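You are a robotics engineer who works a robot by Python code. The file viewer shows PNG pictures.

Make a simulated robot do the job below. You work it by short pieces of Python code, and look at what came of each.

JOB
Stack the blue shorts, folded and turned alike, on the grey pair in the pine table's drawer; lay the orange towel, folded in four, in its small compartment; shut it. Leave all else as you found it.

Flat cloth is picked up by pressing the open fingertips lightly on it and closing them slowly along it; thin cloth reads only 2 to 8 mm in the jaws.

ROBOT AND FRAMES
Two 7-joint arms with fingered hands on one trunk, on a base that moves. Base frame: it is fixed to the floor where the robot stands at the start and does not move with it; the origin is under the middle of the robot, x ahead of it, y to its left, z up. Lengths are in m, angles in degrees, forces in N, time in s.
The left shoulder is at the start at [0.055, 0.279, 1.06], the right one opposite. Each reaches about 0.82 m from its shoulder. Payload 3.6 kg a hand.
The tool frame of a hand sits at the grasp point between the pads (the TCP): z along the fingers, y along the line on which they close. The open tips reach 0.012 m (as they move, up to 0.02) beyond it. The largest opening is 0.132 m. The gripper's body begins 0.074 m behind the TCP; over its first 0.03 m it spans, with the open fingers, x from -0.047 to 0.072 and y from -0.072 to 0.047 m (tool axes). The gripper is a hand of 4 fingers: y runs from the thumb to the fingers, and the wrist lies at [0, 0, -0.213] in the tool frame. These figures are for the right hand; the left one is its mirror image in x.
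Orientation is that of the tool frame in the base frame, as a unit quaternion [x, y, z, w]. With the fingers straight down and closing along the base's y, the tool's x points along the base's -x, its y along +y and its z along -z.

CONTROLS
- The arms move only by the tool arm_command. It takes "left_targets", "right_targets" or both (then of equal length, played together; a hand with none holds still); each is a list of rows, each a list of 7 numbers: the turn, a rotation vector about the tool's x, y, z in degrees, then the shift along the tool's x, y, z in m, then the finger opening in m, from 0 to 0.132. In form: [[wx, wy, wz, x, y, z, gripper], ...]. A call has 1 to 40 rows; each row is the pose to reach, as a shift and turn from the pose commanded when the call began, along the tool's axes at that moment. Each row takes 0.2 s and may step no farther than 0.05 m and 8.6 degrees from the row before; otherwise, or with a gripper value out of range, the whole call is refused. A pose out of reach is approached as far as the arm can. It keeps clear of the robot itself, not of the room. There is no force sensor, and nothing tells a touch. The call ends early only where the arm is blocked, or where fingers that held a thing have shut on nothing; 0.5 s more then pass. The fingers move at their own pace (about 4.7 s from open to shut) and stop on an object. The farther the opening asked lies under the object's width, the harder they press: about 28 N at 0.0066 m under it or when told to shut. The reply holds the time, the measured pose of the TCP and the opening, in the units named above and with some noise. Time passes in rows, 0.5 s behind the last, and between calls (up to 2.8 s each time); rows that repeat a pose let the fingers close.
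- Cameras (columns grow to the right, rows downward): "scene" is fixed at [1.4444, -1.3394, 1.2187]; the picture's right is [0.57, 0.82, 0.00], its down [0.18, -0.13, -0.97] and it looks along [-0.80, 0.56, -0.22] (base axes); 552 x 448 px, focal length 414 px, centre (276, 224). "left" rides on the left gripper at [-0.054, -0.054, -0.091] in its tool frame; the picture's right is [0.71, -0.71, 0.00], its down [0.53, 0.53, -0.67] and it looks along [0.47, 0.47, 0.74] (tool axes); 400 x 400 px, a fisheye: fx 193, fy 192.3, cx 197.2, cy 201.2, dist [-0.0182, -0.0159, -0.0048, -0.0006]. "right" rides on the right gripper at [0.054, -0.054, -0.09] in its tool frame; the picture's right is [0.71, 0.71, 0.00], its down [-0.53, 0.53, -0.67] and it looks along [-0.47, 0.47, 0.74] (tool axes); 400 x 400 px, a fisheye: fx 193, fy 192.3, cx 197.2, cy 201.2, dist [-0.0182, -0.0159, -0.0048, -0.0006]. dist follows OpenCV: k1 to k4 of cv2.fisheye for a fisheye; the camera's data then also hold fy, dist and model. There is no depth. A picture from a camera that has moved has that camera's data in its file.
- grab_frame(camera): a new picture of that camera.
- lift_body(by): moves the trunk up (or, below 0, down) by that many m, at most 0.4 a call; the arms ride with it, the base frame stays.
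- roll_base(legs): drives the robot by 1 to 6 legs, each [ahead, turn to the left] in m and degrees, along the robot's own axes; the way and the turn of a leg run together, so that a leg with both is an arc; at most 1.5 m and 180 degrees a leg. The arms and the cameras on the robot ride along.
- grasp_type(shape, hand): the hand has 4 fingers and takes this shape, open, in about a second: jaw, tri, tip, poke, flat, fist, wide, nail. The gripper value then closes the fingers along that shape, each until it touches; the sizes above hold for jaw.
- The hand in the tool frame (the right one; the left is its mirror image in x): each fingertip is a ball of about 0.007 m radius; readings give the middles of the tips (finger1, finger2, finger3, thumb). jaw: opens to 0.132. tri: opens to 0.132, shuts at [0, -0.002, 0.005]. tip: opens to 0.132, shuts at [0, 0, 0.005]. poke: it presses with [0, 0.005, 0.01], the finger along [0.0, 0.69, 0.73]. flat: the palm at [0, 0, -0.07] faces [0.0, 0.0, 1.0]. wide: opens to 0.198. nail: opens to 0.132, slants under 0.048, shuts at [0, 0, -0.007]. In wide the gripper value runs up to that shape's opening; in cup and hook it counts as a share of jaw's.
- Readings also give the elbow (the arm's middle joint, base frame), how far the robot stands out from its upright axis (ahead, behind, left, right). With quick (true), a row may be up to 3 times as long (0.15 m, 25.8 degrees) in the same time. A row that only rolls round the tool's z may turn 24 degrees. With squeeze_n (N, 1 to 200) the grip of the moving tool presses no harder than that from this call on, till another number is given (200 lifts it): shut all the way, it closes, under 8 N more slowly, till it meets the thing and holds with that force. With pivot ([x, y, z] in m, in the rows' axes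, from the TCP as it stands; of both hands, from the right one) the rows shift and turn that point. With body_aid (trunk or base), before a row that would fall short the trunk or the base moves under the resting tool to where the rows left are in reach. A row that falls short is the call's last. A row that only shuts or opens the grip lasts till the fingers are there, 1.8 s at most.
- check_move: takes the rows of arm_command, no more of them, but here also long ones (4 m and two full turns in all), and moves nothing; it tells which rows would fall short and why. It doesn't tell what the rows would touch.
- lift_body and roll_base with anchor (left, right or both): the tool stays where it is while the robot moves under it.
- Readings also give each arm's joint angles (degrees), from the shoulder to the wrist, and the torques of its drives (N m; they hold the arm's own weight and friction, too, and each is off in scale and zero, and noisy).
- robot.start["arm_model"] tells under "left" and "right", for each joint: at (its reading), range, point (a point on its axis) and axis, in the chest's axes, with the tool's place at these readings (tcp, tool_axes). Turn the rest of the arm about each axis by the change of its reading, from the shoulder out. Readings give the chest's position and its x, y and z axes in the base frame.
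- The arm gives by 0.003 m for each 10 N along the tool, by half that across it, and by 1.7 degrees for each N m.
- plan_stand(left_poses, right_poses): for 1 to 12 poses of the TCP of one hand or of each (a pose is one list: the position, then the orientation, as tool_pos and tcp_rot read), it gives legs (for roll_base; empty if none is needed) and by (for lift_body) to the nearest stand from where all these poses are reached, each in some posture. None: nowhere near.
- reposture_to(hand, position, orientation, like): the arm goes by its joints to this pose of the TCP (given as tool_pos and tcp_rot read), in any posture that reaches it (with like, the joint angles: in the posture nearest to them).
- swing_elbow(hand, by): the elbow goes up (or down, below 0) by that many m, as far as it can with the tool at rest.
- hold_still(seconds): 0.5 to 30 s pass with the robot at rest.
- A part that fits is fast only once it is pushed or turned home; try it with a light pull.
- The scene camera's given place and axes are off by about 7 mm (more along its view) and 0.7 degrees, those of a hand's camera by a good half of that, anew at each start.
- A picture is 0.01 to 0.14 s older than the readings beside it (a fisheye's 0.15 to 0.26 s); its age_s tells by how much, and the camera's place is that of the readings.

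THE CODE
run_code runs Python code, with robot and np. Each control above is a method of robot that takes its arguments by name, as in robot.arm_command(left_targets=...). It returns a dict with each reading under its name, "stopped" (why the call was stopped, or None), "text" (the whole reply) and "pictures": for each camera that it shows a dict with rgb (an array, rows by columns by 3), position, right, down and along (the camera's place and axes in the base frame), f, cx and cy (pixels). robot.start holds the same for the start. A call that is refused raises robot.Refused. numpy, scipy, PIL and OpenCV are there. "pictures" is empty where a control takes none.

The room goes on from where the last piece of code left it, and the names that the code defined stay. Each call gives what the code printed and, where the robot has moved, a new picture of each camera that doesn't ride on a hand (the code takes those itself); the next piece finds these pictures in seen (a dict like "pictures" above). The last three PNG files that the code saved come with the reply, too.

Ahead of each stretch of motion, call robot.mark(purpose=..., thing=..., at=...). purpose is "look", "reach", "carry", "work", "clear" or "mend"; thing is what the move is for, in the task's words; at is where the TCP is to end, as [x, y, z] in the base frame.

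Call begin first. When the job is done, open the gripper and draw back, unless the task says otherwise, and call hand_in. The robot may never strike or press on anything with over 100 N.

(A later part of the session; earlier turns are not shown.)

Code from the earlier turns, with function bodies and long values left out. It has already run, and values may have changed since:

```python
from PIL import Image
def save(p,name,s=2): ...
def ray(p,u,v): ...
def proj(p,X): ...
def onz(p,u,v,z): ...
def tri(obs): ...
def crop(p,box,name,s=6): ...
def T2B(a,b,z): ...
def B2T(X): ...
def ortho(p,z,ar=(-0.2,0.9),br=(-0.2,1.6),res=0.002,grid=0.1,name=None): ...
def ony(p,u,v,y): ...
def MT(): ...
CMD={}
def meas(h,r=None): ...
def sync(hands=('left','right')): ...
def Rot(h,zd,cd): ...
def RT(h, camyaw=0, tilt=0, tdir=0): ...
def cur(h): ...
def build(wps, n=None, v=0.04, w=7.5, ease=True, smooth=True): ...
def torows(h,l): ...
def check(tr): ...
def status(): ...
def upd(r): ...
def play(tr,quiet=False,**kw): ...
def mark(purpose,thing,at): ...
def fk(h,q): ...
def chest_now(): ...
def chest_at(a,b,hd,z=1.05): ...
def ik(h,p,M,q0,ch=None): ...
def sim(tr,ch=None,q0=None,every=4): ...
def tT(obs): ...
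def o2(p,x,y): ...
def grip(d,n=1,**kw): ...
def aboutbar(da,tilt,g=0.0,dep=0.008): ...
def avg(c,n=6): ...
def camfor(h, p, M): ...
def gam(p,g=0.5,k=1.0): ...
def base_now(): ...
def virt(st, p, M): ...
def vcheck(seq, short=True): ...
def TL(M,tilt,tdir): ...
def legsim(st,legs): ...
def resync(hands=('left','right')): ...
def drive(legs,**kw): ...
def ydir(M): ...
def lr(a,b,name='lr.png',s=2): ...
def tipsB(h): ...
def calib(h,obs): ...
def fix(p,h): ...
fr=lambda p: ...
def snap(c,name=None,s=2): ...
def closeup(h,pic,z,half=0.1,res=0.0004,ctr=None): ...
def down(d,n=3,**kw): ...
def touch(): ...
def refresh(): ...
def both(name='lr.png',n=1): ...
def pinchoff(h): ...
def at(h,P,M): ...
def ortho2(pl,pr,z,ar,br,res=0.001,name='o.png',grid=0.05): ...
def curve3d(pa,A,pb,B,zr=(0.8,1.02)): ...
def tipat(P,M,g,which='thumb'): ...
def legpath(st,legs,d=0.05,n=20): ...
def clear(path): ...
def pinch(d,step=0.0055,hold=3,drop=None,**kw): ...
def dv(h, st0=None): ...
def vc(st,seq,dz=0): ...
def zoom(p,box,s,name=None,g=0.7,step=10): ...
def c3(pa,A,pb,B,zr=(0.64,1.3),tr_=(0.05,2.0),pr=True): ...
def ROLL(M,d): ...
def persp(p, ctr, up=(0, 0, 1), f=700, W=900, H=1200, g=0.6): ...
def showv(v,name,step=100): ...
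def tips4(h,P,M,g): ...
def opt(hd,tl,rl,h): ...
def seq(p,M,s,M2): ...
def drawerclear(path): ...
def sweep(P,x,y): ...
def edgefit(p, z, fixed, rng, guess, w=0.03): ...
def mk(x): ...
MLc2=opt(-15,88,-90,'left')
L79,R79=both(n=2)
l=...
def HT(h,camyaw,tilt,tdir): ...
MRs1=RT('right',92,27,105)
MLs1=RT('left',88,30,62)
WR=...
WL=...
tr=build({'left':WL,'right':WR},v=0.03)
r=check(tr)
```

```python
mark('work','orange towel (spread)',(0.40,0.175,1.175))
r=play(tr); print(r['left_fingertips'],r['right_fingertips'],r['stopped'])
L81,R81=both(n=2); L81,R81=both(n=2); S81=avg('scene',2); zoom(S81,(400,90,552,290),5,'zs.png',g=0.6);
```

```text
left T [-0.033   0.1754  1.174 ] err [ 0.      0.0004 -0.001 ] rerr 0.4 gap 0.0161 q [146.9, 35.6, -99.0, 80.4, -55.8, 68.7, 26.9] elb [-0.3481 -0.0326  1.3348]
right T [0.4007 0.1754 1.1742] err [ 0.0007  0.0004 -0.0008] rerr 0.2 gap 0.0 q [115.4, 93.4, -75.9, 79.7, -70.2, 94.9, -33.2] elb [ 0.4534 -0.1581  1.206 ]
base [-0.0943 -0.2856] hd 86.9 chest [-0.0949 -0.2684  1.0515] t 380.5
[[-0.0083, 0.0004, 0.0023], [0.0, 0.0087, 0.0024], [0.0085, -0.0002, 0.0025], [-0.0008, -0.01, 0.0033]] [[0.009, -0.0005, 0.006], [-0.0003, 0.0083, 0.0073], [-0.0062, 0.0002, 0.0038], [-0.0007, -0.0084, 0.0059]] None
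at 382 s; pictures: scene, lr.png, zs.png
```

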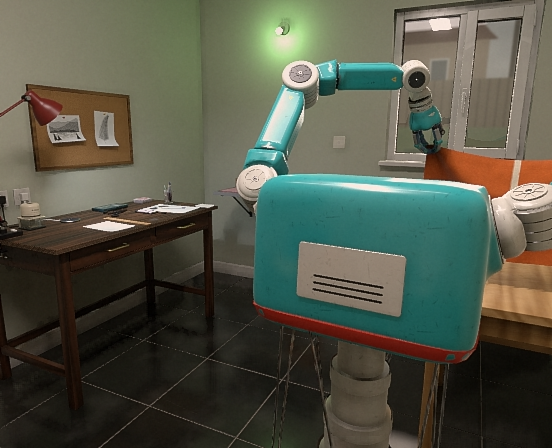

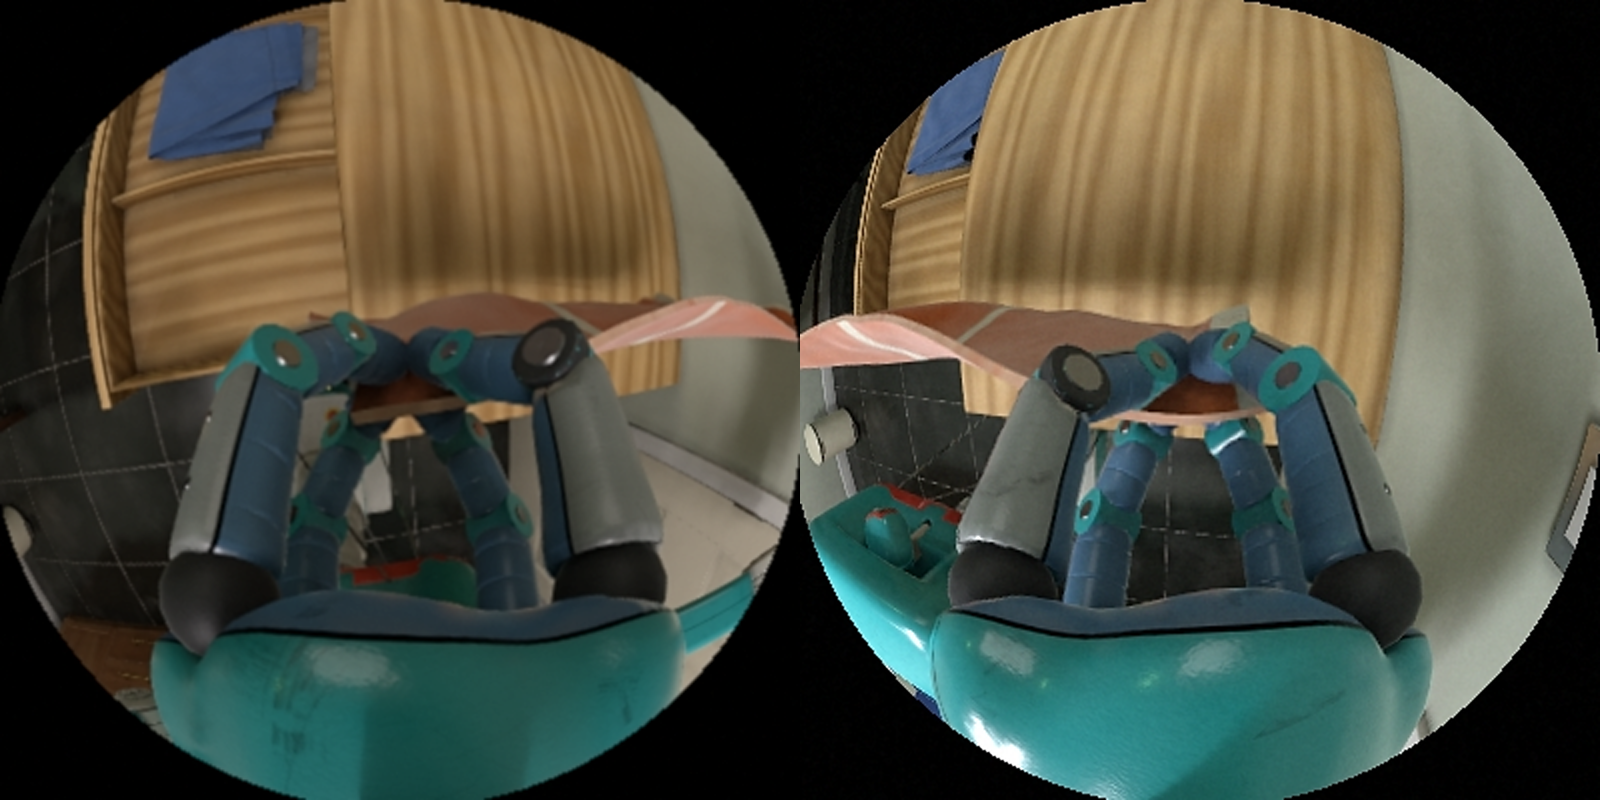

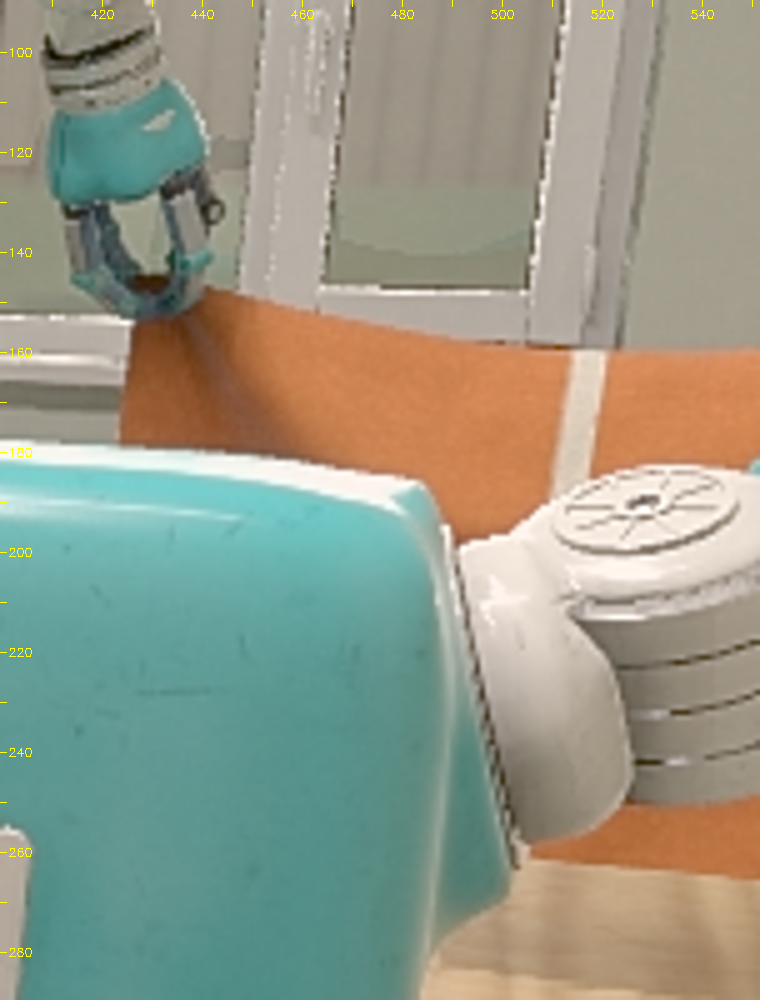

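```python
L81,R81=both(n=3); S81=avg('scene',3)
zoom(L81,(130,130,400,190),5,'zl.png',g=0.7); zoom(R81,(0,130,270,200),5,'zr.png',g=0.7)
for uv in [(510,261.5),(545,264.5),(517,160),(430,145)]:
    d=ray(S81,*uv); C=S81['position']; t=(0.19-B2T(C)[1])/(MT().T@d)[1]; print(uv,np.round(B2T(C+t*d),3))
print(proj(S81,T2B(*cur('left')[0])))
```

```text
(510, 261.5) [0.211 0.19  0.859]
(545, 264.5) [0.294 0.19  0.861]
(517, 160) [0.197 0.19  1.14 ]
(430, 145) [-0.024  0.19   1.176]
[426.32   145.3314]
at 384 s; pictures: lr.png, zl.png, zr.png
```

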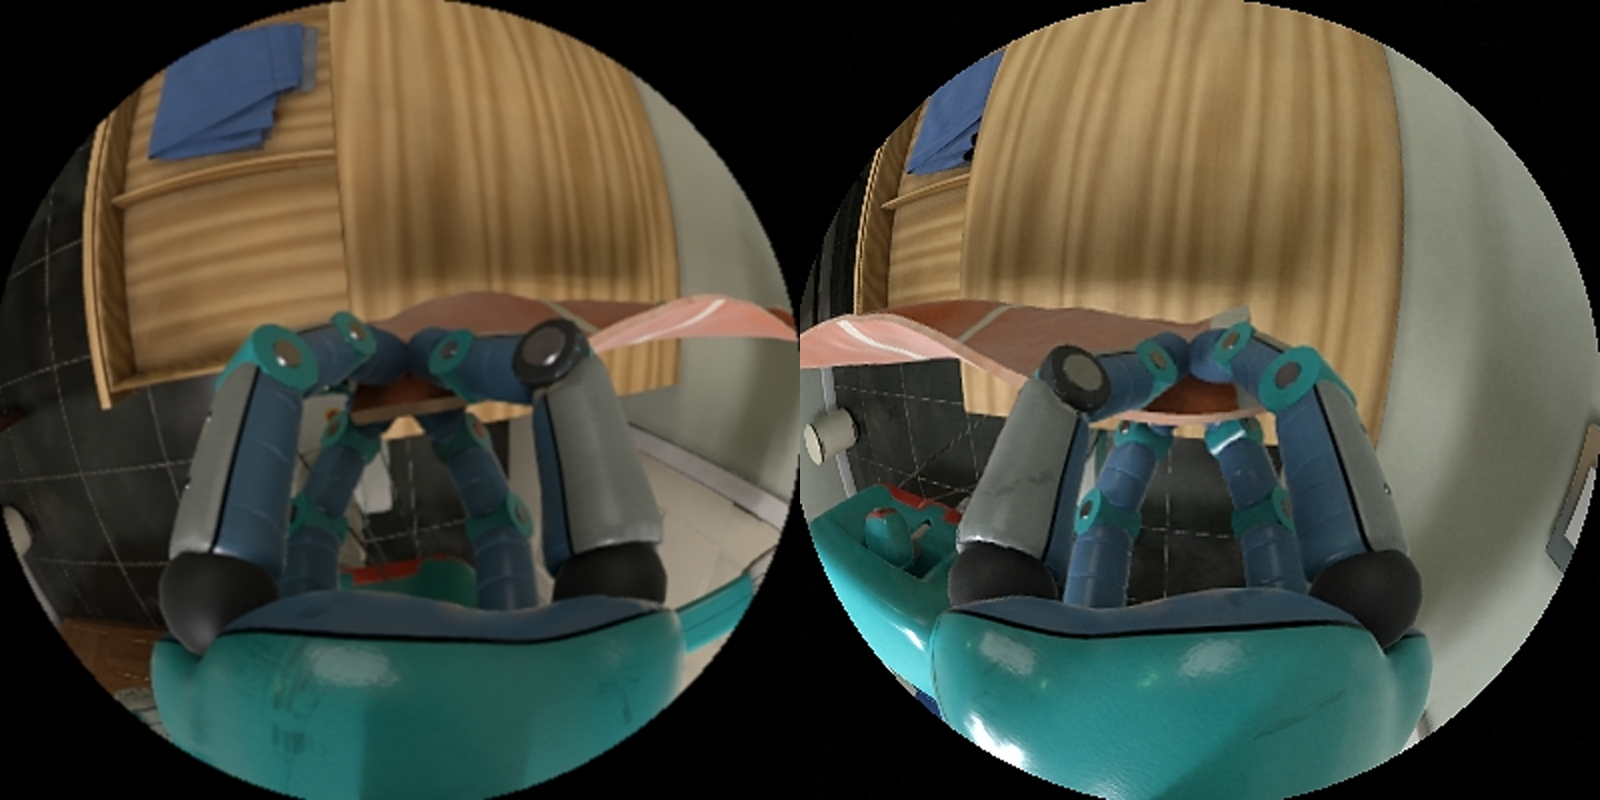

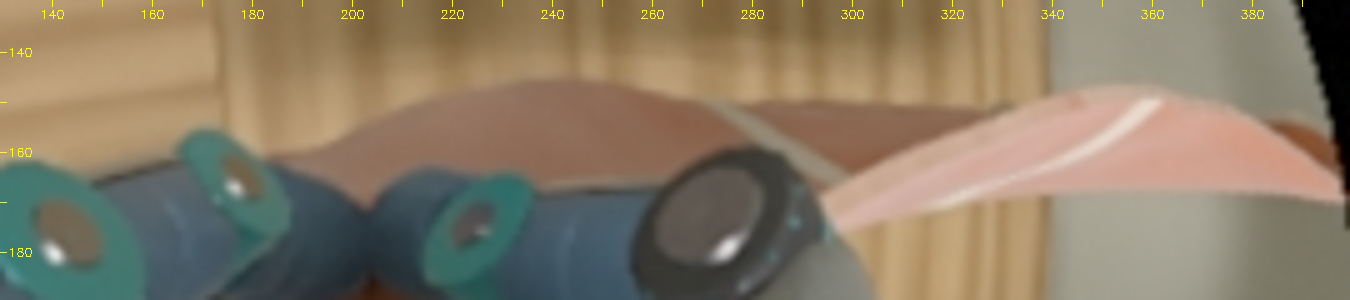

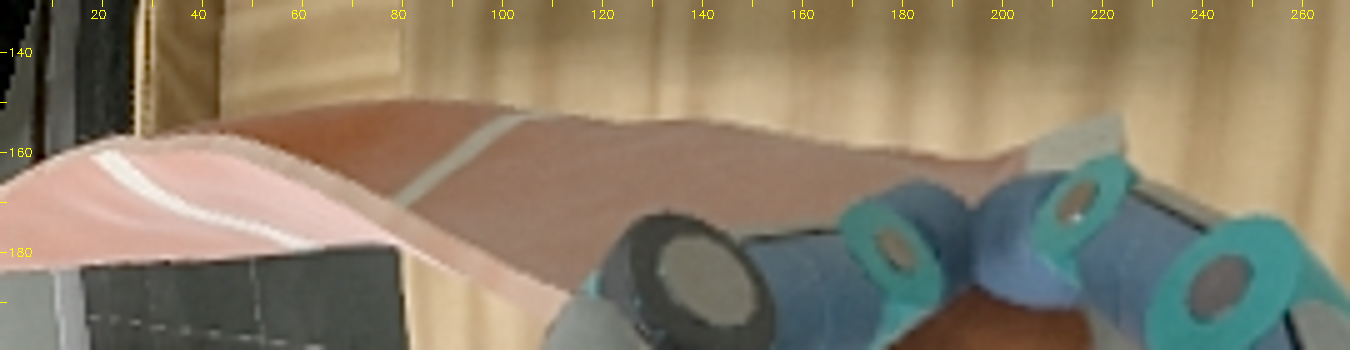

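```python
aL,aR=-0.038,0.404
path=[(0.175,1.135),(0.195,1.105),(0.24,1.065),(0.30,1.01),(0.345,0.965)]
fl=[0,0.1,0.35,0.7,1]
WL=[((aL,b,z),RT('left',88,30+12*f,62),0) for (b,z),f in zip(path,fl)]
WR=[((aR,b,z),RT('right',92,27+13*f,105-15*f),0) for (b,z),f in zip(path,fl)]
tr=build({'left':WL,'right':WR},v=0.02)
r=check(tr); sim(tr,every=100)
if 'every row' in r['text']:
    mark('work','orange towel (first fold)',(aR,0.19,0.826))
    r=play(tr); print(r['left_fingertips'],r['right_fingertips'],r['stopped'])
    L82,R82=both(n=1); L82,R82=both(n=3); S82=avg('scene',2); zoom(S82,(440,200,552,310),7,'zs.png',g=0.6)
    a=ortho(gam(L82,0.8),0.804,ar=(-0.12,0.5),br=(0.05,0.5),res=0.0008,grid=0.05)
    b=ortho(gam(R82,0.8),0.804,ar=(-0.12,0.5),br=(0.05,0.5),res=0.0008,grid=0.05)
    Image.fromarray(np.hstack([a,b])).save('o.png')
```

```text
every row is in reach
left fingertips at the last pose, as now bent (base frame): [[0.611, -0.159, 0.965], [0.616, -0.167, 0.958], [0.626, -0.163, 0.962], [0.621, -0.153, 0.969]]
right fingertips at the last pose, as now bent (base frame): [[1.0, 0.073, 0.964], [1.004, 0.066, 0.956], [0.996, 0.06, 0.959], [0.99, 0.067, 0.964]]
left 0 [-0.034  0.175  1.167] [ 147.   36. -100.   82.  -57.   67.   28.] e 0.0 0.0 elb [-0.35 -0.03  1.33]
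left 15 [-0.038  0.345  0.965] [ 124.   26. -116.   76.  -83.   33.   37.] e 0.0 0.0 elb [-0.32  0.06  1.22]
right 0 [0.401 0.175 1.167] [114.  94. -76.  81. -70.  93. -33.] e 0.0 0.0 elb [ 0.46 -0.16  1.2 ]
right 15 [0.404 0.345 0.965] [ 92.  79. -87.  77. -86.  47. -29.] e 0.0 0.0 elb [ 0.44 -0.08  1.14]
left T [-0.038   0.3452  0.9646] err [-0.      0.0002 -0.0004] rerr 0.4 gap 0.016 q [125.1, 25.6, -116.9, 75.6, -81.8, 33.1, 36.7] elb [-0.3213  0.0565  1.227 ]
right T [0.4042 0.3452 0.9646] err [ 0.0002  0.0002 -0.0004] rerr 0.3 gap 0.0 q [92.2, 79.7, -87.4, 77.8, -86.4, 47.2, -28.6] elb [ 0.4408 -0.0795  1.1421]
base [-0.0943 -0.2856] hd 86.9 chest [-0.0949 -0.2684  1.0515] t 387.4
[[-0.0083, 0.0004, 0.0023], [0.0004, 0.0066, 0.0021], [0.008, 0.0002, 0.0008], [-0.0008, -0.01, 0.0033]] [[0.0093, 0.0002, 0.0062], [-0.0003, 0.0083, 0.0073], [-0.0062, 0.0002, 0.0038], [-0.0007, -0.0084, 0.0059]] None
at 388 s; pictures: scene, lr.png, zs.png, o.png
```

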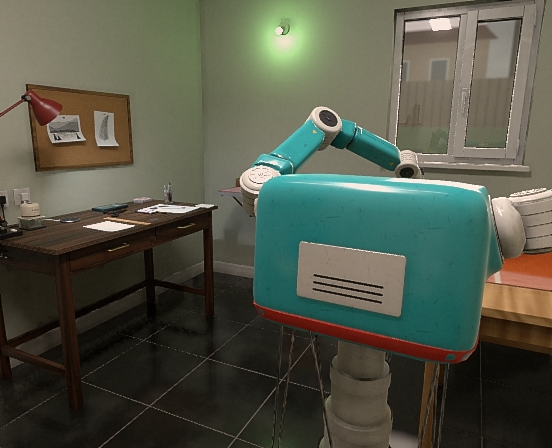

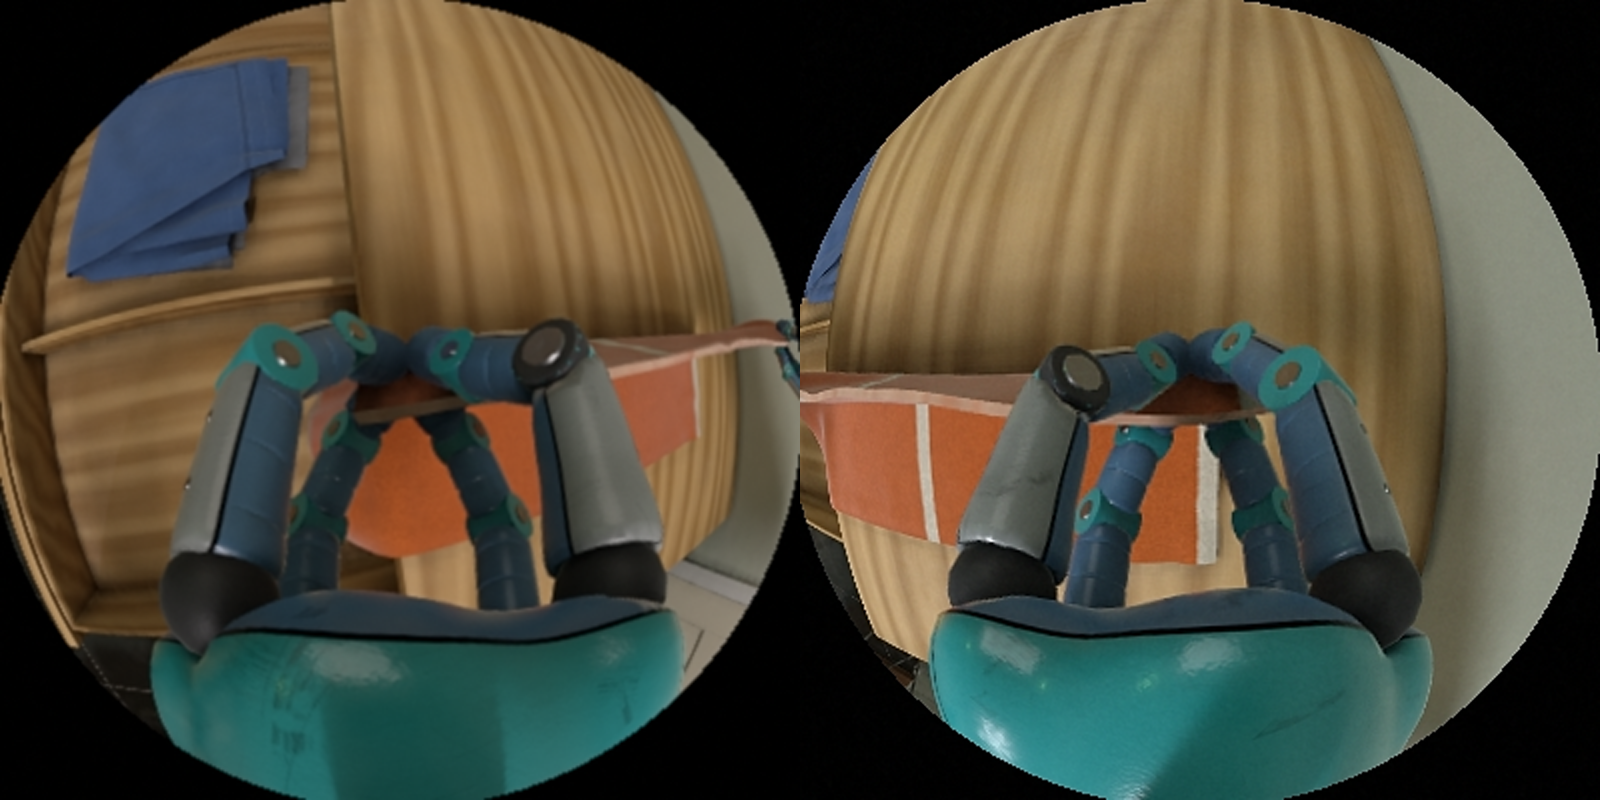

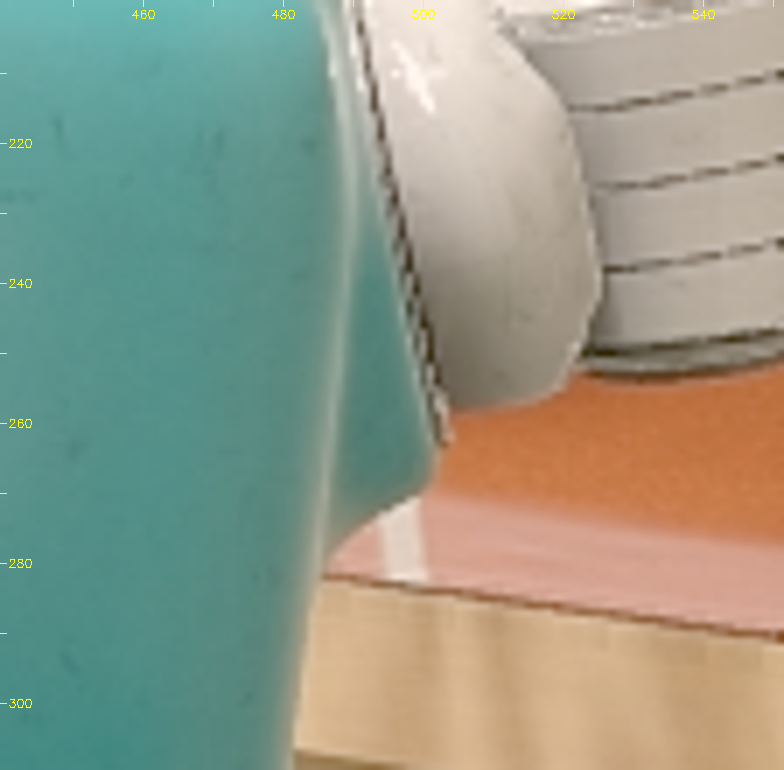

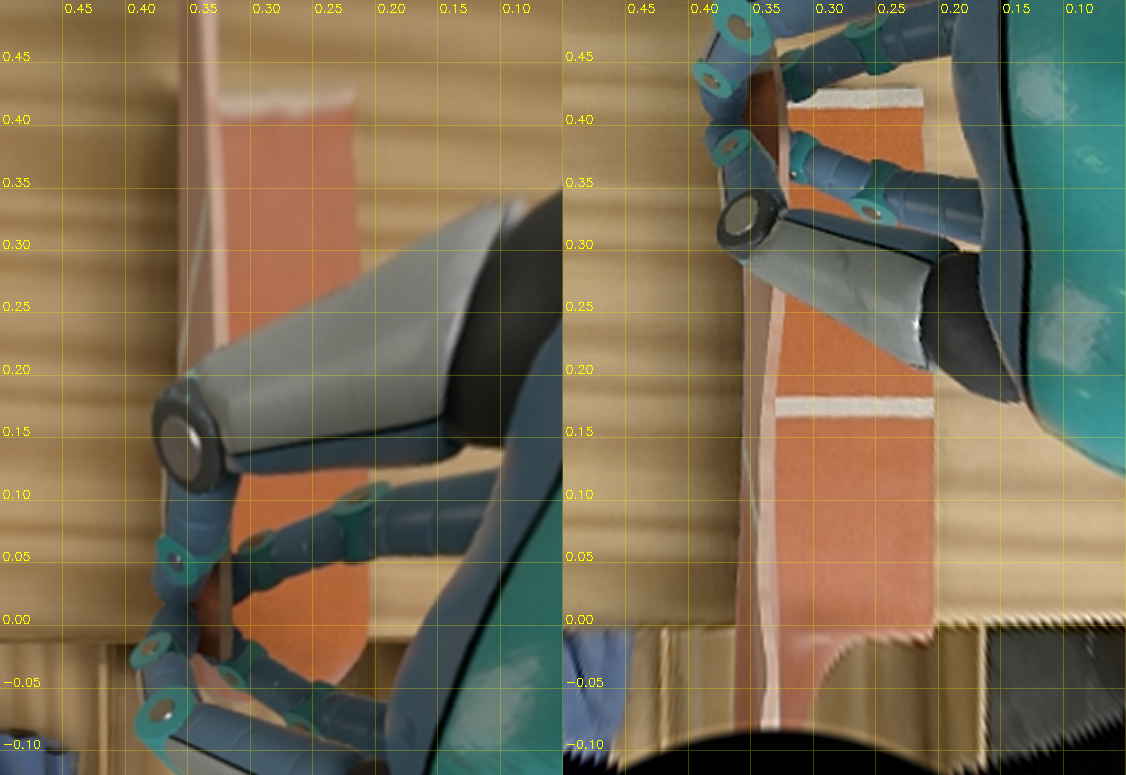

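```python
path=[(0.325,0.94),(0.28,0.905),(0.245,0.865),(0.229,0.832)]
MLe=RT('left',86,45,58); MRe=RT('right',92,44,92)
WL=[((aL,b-0.002,z),MLe,0) for (b,z) in path]
WR=[((aR,b,z),MRe,0) for (b,z) in path]
tr=build({'left':WL,'right':WR},v=0.018)
r=check(tr); sim(tr,every=100)
if 'every row' in r['text']:
    r=play(tr); print(r['left_fingertips'],r['right_fingertips'],r['stopped'])
    L83,R83=both(n=1); L83,R83=both(n=3); S83=avg('scene',2); zoom(S83,(470,230,552,310),9,'zs.png',g=0.6)
    a=ortho(gam(L83,0.8),0.808,ar=(-0.12,0.5),br=(0.05,0.5),res=0.0008,grid=0.05)
    b=ortho(gam(R83,0.8),0.808,ar=(-0.12,0.5),br=(0.05,0.5),res=0.0008,grid=0.05)
    Image.fromarray(np.hstack([a,b])).save('o.png')
```

```text
every row is in reach
left fingertips at the last pose, as now bent (base frame): [[0.671, -0.261, 0.832], [0.677, -0.267, 0.826], [0.686, -0.265, 0.83], [0.682, -0.255, 0.837]]
right fingertips at the last pose, as now bent (base frame): [[1.059, -0.026, 0.832], [1.062, -0.033, 0.823], [1.054, -0.039, 0.826], [1.049, -0.033, 0.831]]
left 0 [-0.038  0.341  0.96 ] [ 125.   26. -118.   78.  -85.   31.   40.] e 0.0 0.0 elb [-0.32  0.06  1.23]
left 11 [-0.038  0.227  0.832] [ 113.   26. -114.  105. -140.   44.   91.] e 0.0 0.0 elb [-0.34  0.08  1.17]
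right 0 [0.404 0.341 0.96 ] [ 91.  81. -87.  79. -87.  45. -28.] e 0.0 0.0 elb [ 0.44 -0.08  1.14]
right 11 [0.404 0.229 0.832] [  74.   95.  -92.  107. -122.   24.    6.] e 0.0 0.0 elb [ 0.48 -0.16  1.12]
left T [-0.0381  0.2276  0.8314] err [-0.0001  0.0006 -0.0006] rerr 0.2 gap 0.016 q [115.8, 24.7, -117.0, 105.0, -140.3, 42.0, 94.8] elb [-0.3298  0.0791  1.18  ]
right T [0.4031 0.2293 0.8318] err [-0.0009  0.0003 -0.0002] rerr 0.4 gap 0.0 q [72.8, 95.2, -91.0, 107.5, -121.2, 24.4, 4.3] elb [ 0.484  -0.1656  1.1189]
base [-0.0943 -0.2856] hd 86.9 chest [-0.0952 -0.2685  1.0526] t 391.2
[[-0.0083, 0.0004, 0.0023], [0.0004, 0.0066, 0.0021], [0.008, 0.0002, 0.0008], [-0.0008, -0.01, 0.0033]] [[0.0093, 0.0002, 0.0062], [-0.0003, 0.0083, 0.0073], [-0.0062, 0.0002, 0.0038], [-0.0007, -0.0084, 0.0059]] None
at 391 s; pictures: scene, lr.png, zs.png, o.png
```

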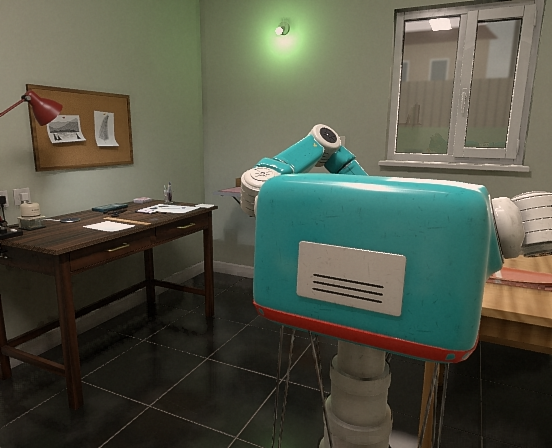

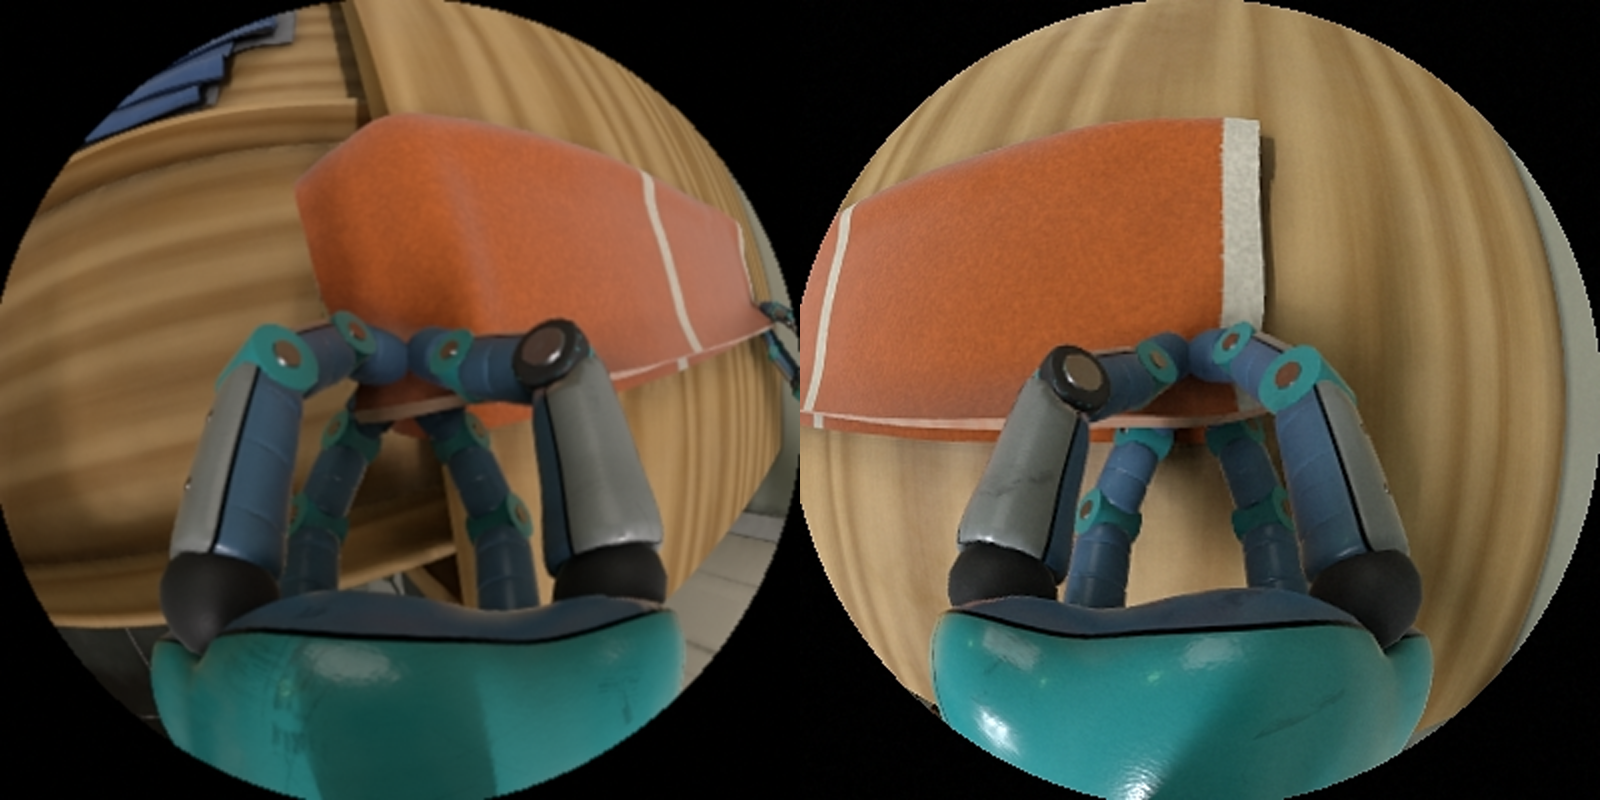

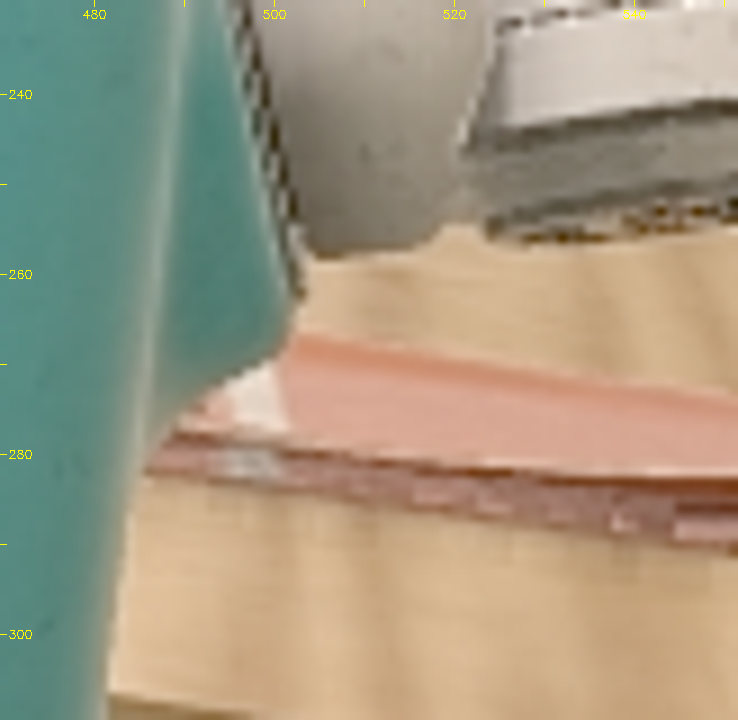

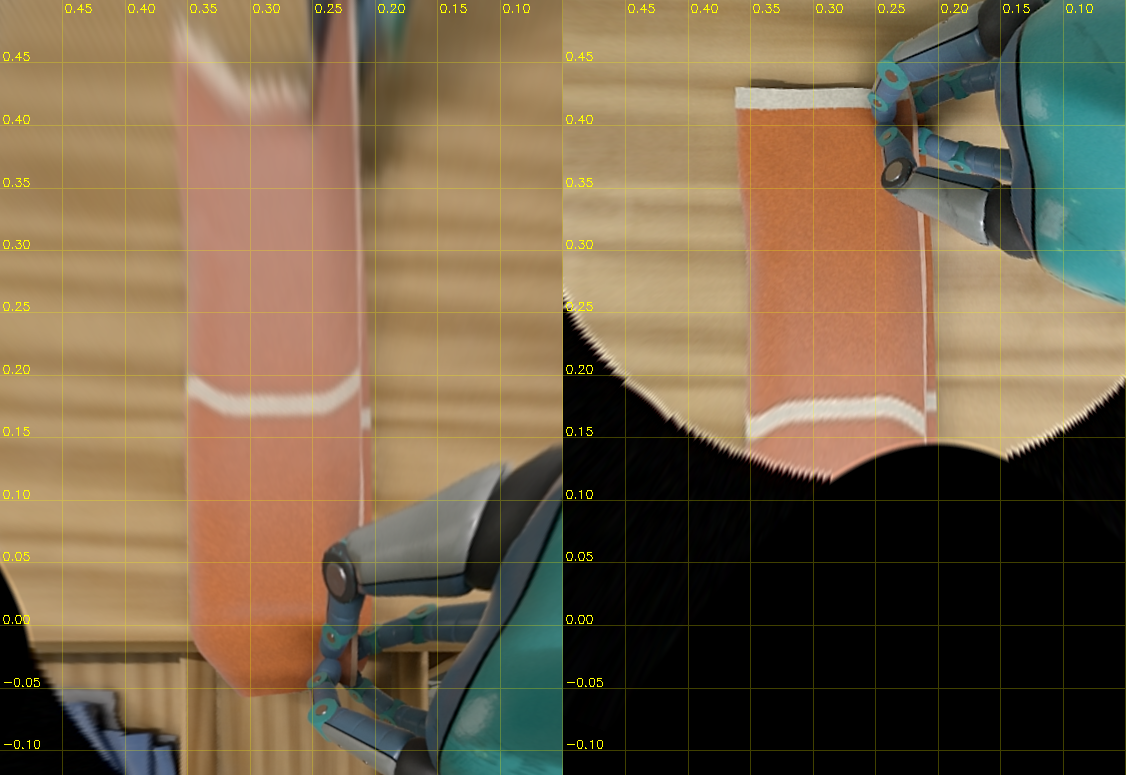

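```python
def rel(p,M,d):
    return [(p+d*0.6,M,0),(p+d,M,0.012),(p+d,M,0.018),(p+d,M,0.024),(p+d+[0,-0.004,0],M,0.028)]
pl=cur('left')[0]; pr_=cur('right')[0]
A=rel(pl,MLe,np.array([-0.002,-0.005,-0.008])); B=rel(pr_,MRe,np.array([0,-0.003,-0.004]))
CM={h:list(CMD[h]) for h in CMD}
CMD['left']=[T2B(*A[-1][0]),MT()@MLe,0.028]; CMD['right']=[T2B(*B[-1][0]),MT()@MRe,0.028]
MLq=RT('left',12,62,12); MRq=RT('right',150,42,150)
tr=build({'left':[((-0.052,0.19,0.822),MLe,0.035),((-0.10,0.19,0.84),RT('left',60,50,40),0.045),((-0.125,0.262,0.815),MLq,0.06)],
          'right':[((0.406,0.192,0.83),MRe,0.03),((0.38,0.16,0.90),RT('right',110,40,110),0.03),((0.17,0.13,0.96),MRq,0.03)]},v=0.03)
for h in CM: CMD[h]=CM[h]
tr={'left':A+tr['left'],'right':B+tr['right']}
r=check(tr); sim(tr,every=5)
```

```text
every row is in reach
left fingertips at the last pose, as now bent (base frame): [[0.585, -0.271, 0.819], [0.582, -0.275, 0.81], [0.588, -0.284, 0.809], [0.595, -0.279, 0.82]]
right fingertips at the last pose, as now bent (base frame): [[0.898, -0.235, 0.959], [0.906, -0.235, 0.95], [0.907, -0.245, 0.954], [0.899, -0.247, 0.959]]
left 0 [-0.039  0.224  0.827] [ 115.   25. -117.  105. -142.   42.   95.] e 0.0 0.0 elb [-0.33  0.08  1.17]
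left 5 [-0.044  0.204  0.823] [ 114.   25. -116.  110. -144.   46.   98.] e 0.0 0.0 elb [-0.33  0.08  1.17]
left 10 [-0.103  0.191  0.84 ] [ 100.   49. -108.  121. -162.   34.   66.] e 0.0 0.0 elb [-0.48  0.07  1.13]
left 15 [-0.123  0.23   0.83 ] [  88.   55. -102.  106. -162.    1.   31.] e 0.0 0.0 elb [-0.52  0.06  1.08]
left 18 [-0.125  0.262  0.815] [  88.   50. -106.   89. -162.  -18.   21.] e 0.0 0.0 elb [-0.5   0.07  1.07]
right 0 [0.404 0.227 0.83 ] [  72.   95.  -91.  108. -123.   24.    6.] e 0.0 0.0 elb [ 0.48 -0.17  1.12]
right 5 [0.405 0.209 0.828] [  70.   98.  -90.  111. -127.   24.    9.] e 0.0 0.0 elb [ 0.49 -0.18  1.12]
right 10 [0.372 0.156 0.907] [ 79. 110. -88. 117. -72.  31. -54.] e 0.0 0.0 elb [ 0.48 -0.24  1.16]
right 15 [0.253 0.134 0.953] [ 85. 106. -82. 124. -59.  41. -71.] e 0.0 0.0 elb [ 0.48 -0.22  1.16]
right 18 [0.17 0.13 0.96] [ 89.  96. -80. 126. -61.  41. -68.] e 0.0 0.0 elb [ 0.47 -0.16  1.15]
at 391 s; pictures: scene
```

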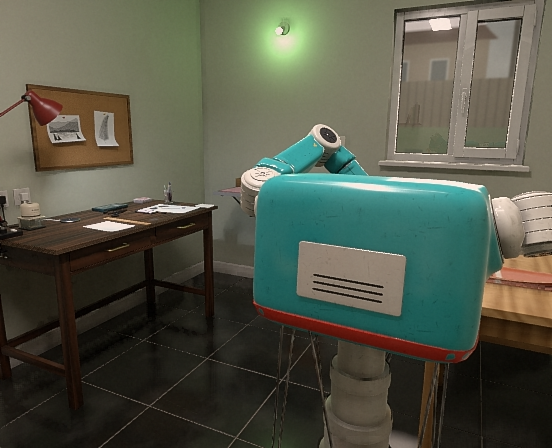

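```python
mark('reach','orange towel (end of the half-folded strip)',(-0.04,0.28,0.785))
r=play(tr); print(r['stopped'])
L84,R84=both(n=1); L84,R84=both(n=3)
a=ortho(gam(L84,0.8),0.808,ar=(-0.12,0.5),br=(0.05,0.5),res=0.0008,grid=0.05)
b=ortho(gam(R84,0.8),0.808,ar=(-0.12,0.5),br=(0.05,0.5),res=0.0008,grid=0.05)
Image.fromarray(np.hstack([a,b])).save('o.png')
```

```text
left T [-0.1252  0.2621  0.815 ] err [-0.0002  0.0001  0.    ] rerr 0.2 gap 0.0582 q [88.3, 50.0, -106.4, 90.2, -160.2, -17.6, 19.9] elb [-0.499  0.072  1.076]
right T [0.1699 0.1308 0.9598] err [-0.0001  0.0008 -0.0002] rerr 0.3 gap 0.029 q [93.9, 96.6, -85.7, 126.2, -60.5, 40.9, -68.6] elb [ 0.473  -0.1646  1.161 ]
base [-0.0943 -0.2857] hd 86.9 chest [-0.095  -0.2684  1.0517] t 396.0
None
at 396 s; pictures: scene, lr.png, o.png
```

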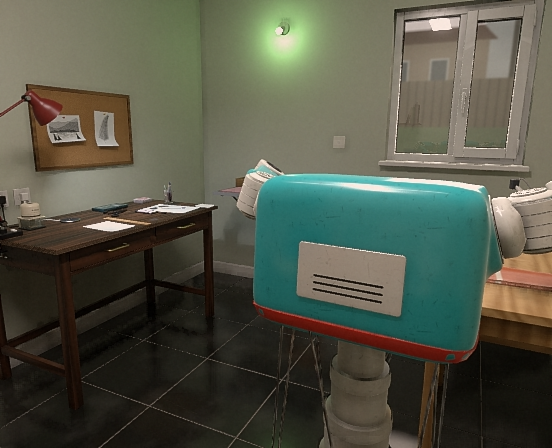

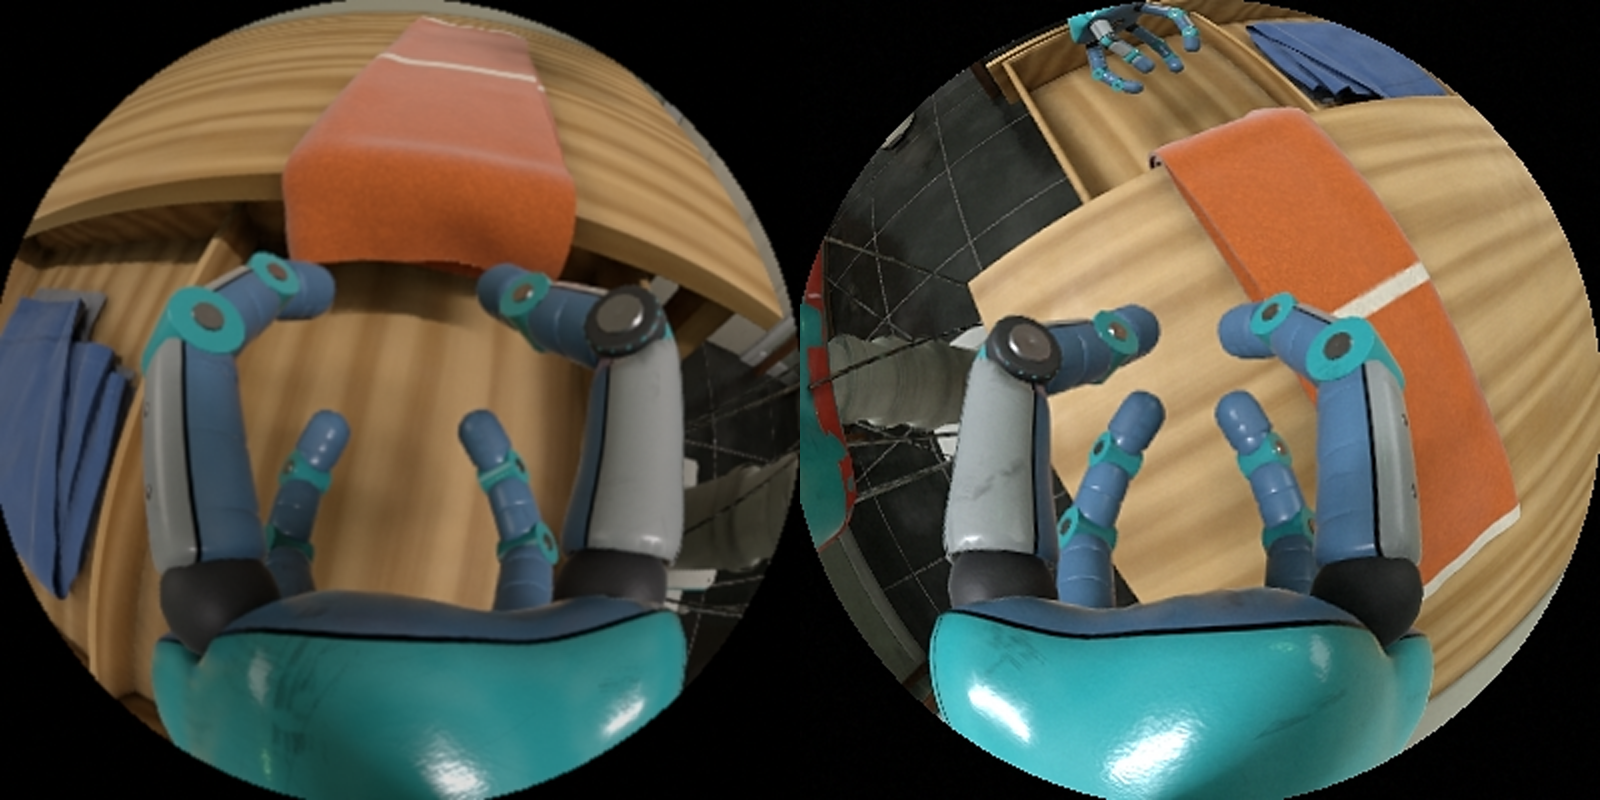

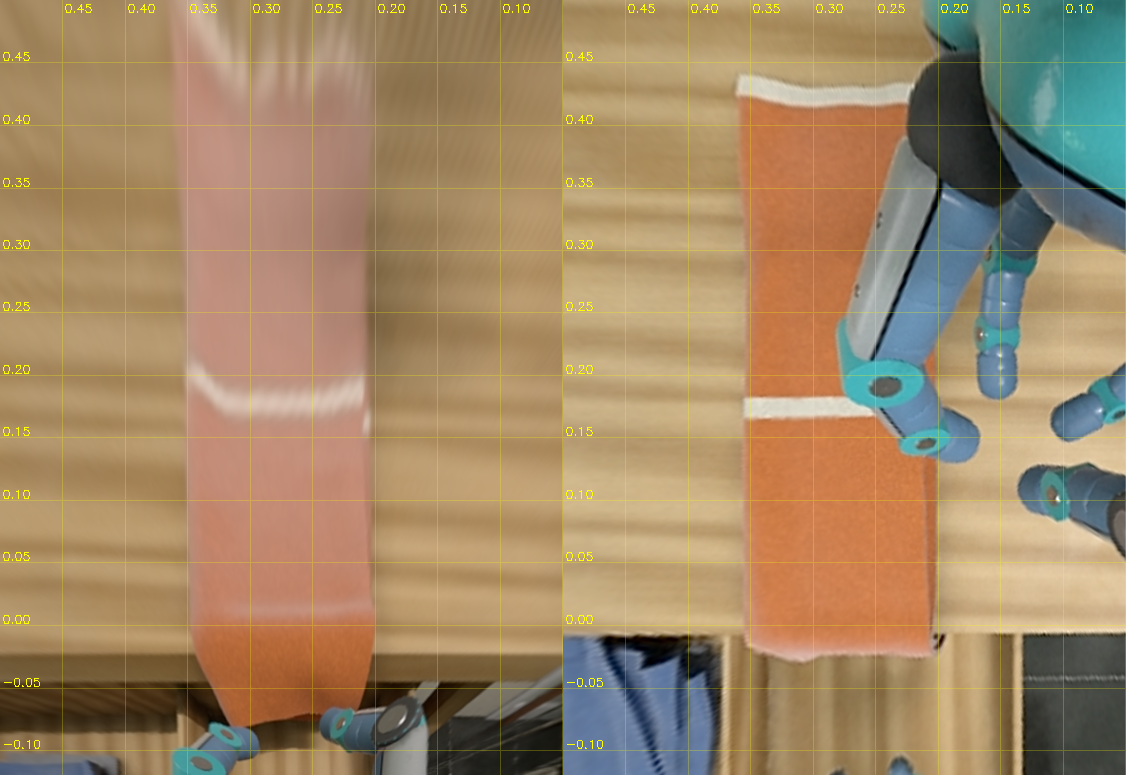

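```python
status()
L85,R85=both(n=4)
```

```text
left T [-0.1252  0.2621  0.815 ] err [-0.0002  0.0001  0.    ] rerr 0.2 gap 0.0582 q [88.3, 50.0, -106.4, 90.2, -160.2, -17.6, 19.9] elb [-0.499  0.072  1.076]
right T [0.1699 0.1308 0.9598] err [-0.0001  0.0008 -0.0002] rerr 0.3 gap 0.029 q [93.9, 96.6, -85.7, 126.2, -60.5, 40.9, -68.6] elb [ 0.473  -0.1646  1.161 ]
base [-0.0943 -0.2857] hd 86.9 chest [-0.095  -0.2684  1.0517] t 396.0
at 396 s; pictures: lr.png
```

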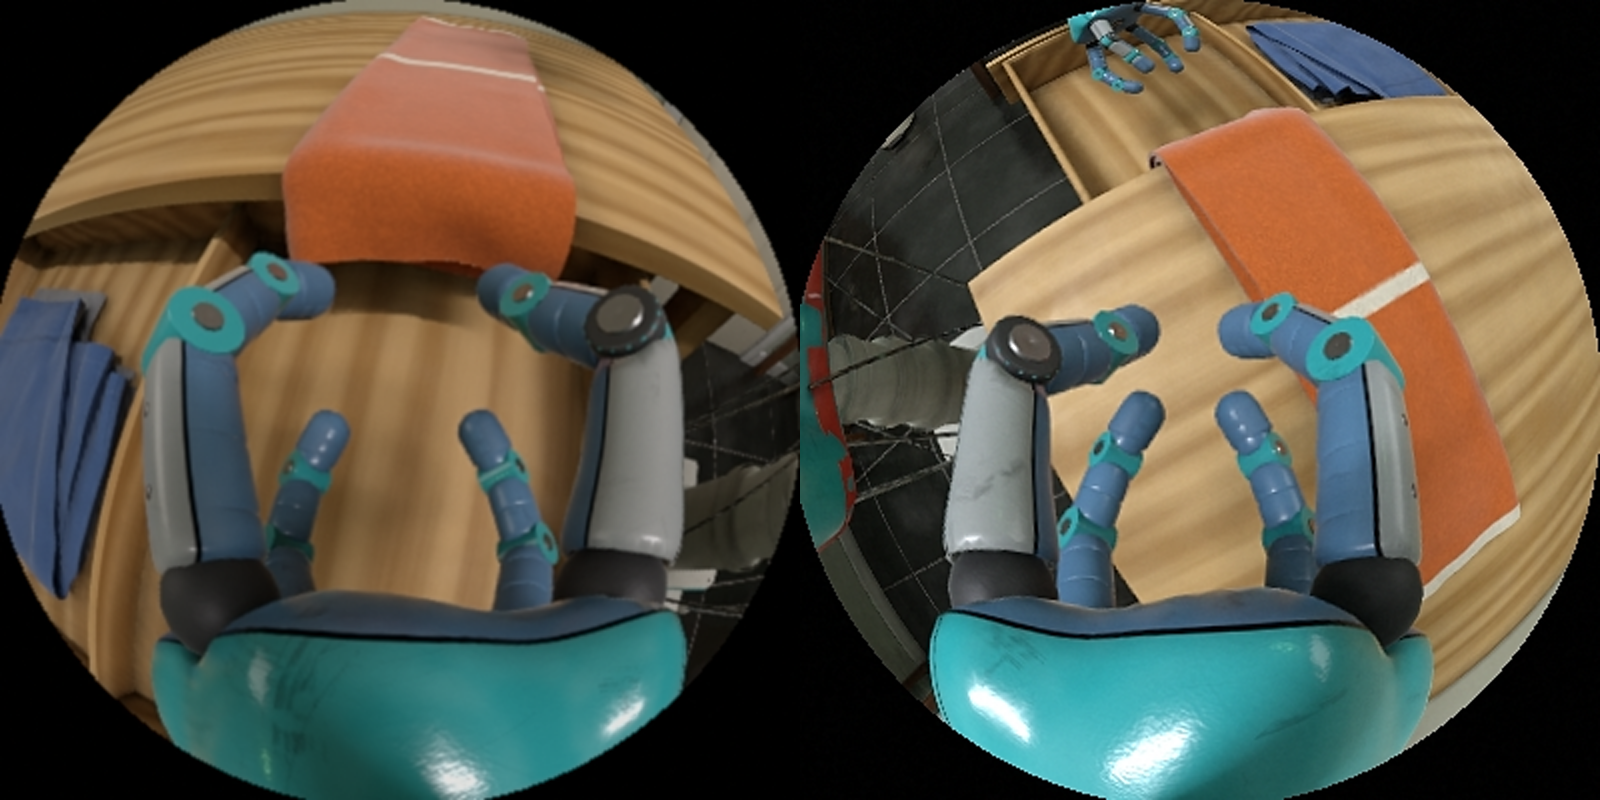

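```python
zoom(L85,(125,55,305,165),7,'zl.png')
zoom(R85,(160,40,280,125),10,'zr.png')
print(B2T(L85['position']),B2T(R85['position']))
```

```text
[-0.1691  0.2538  0.9155] [0.1758 0.1297 1.0748]
at 396 s; pictures: zl.png, zr.png
```

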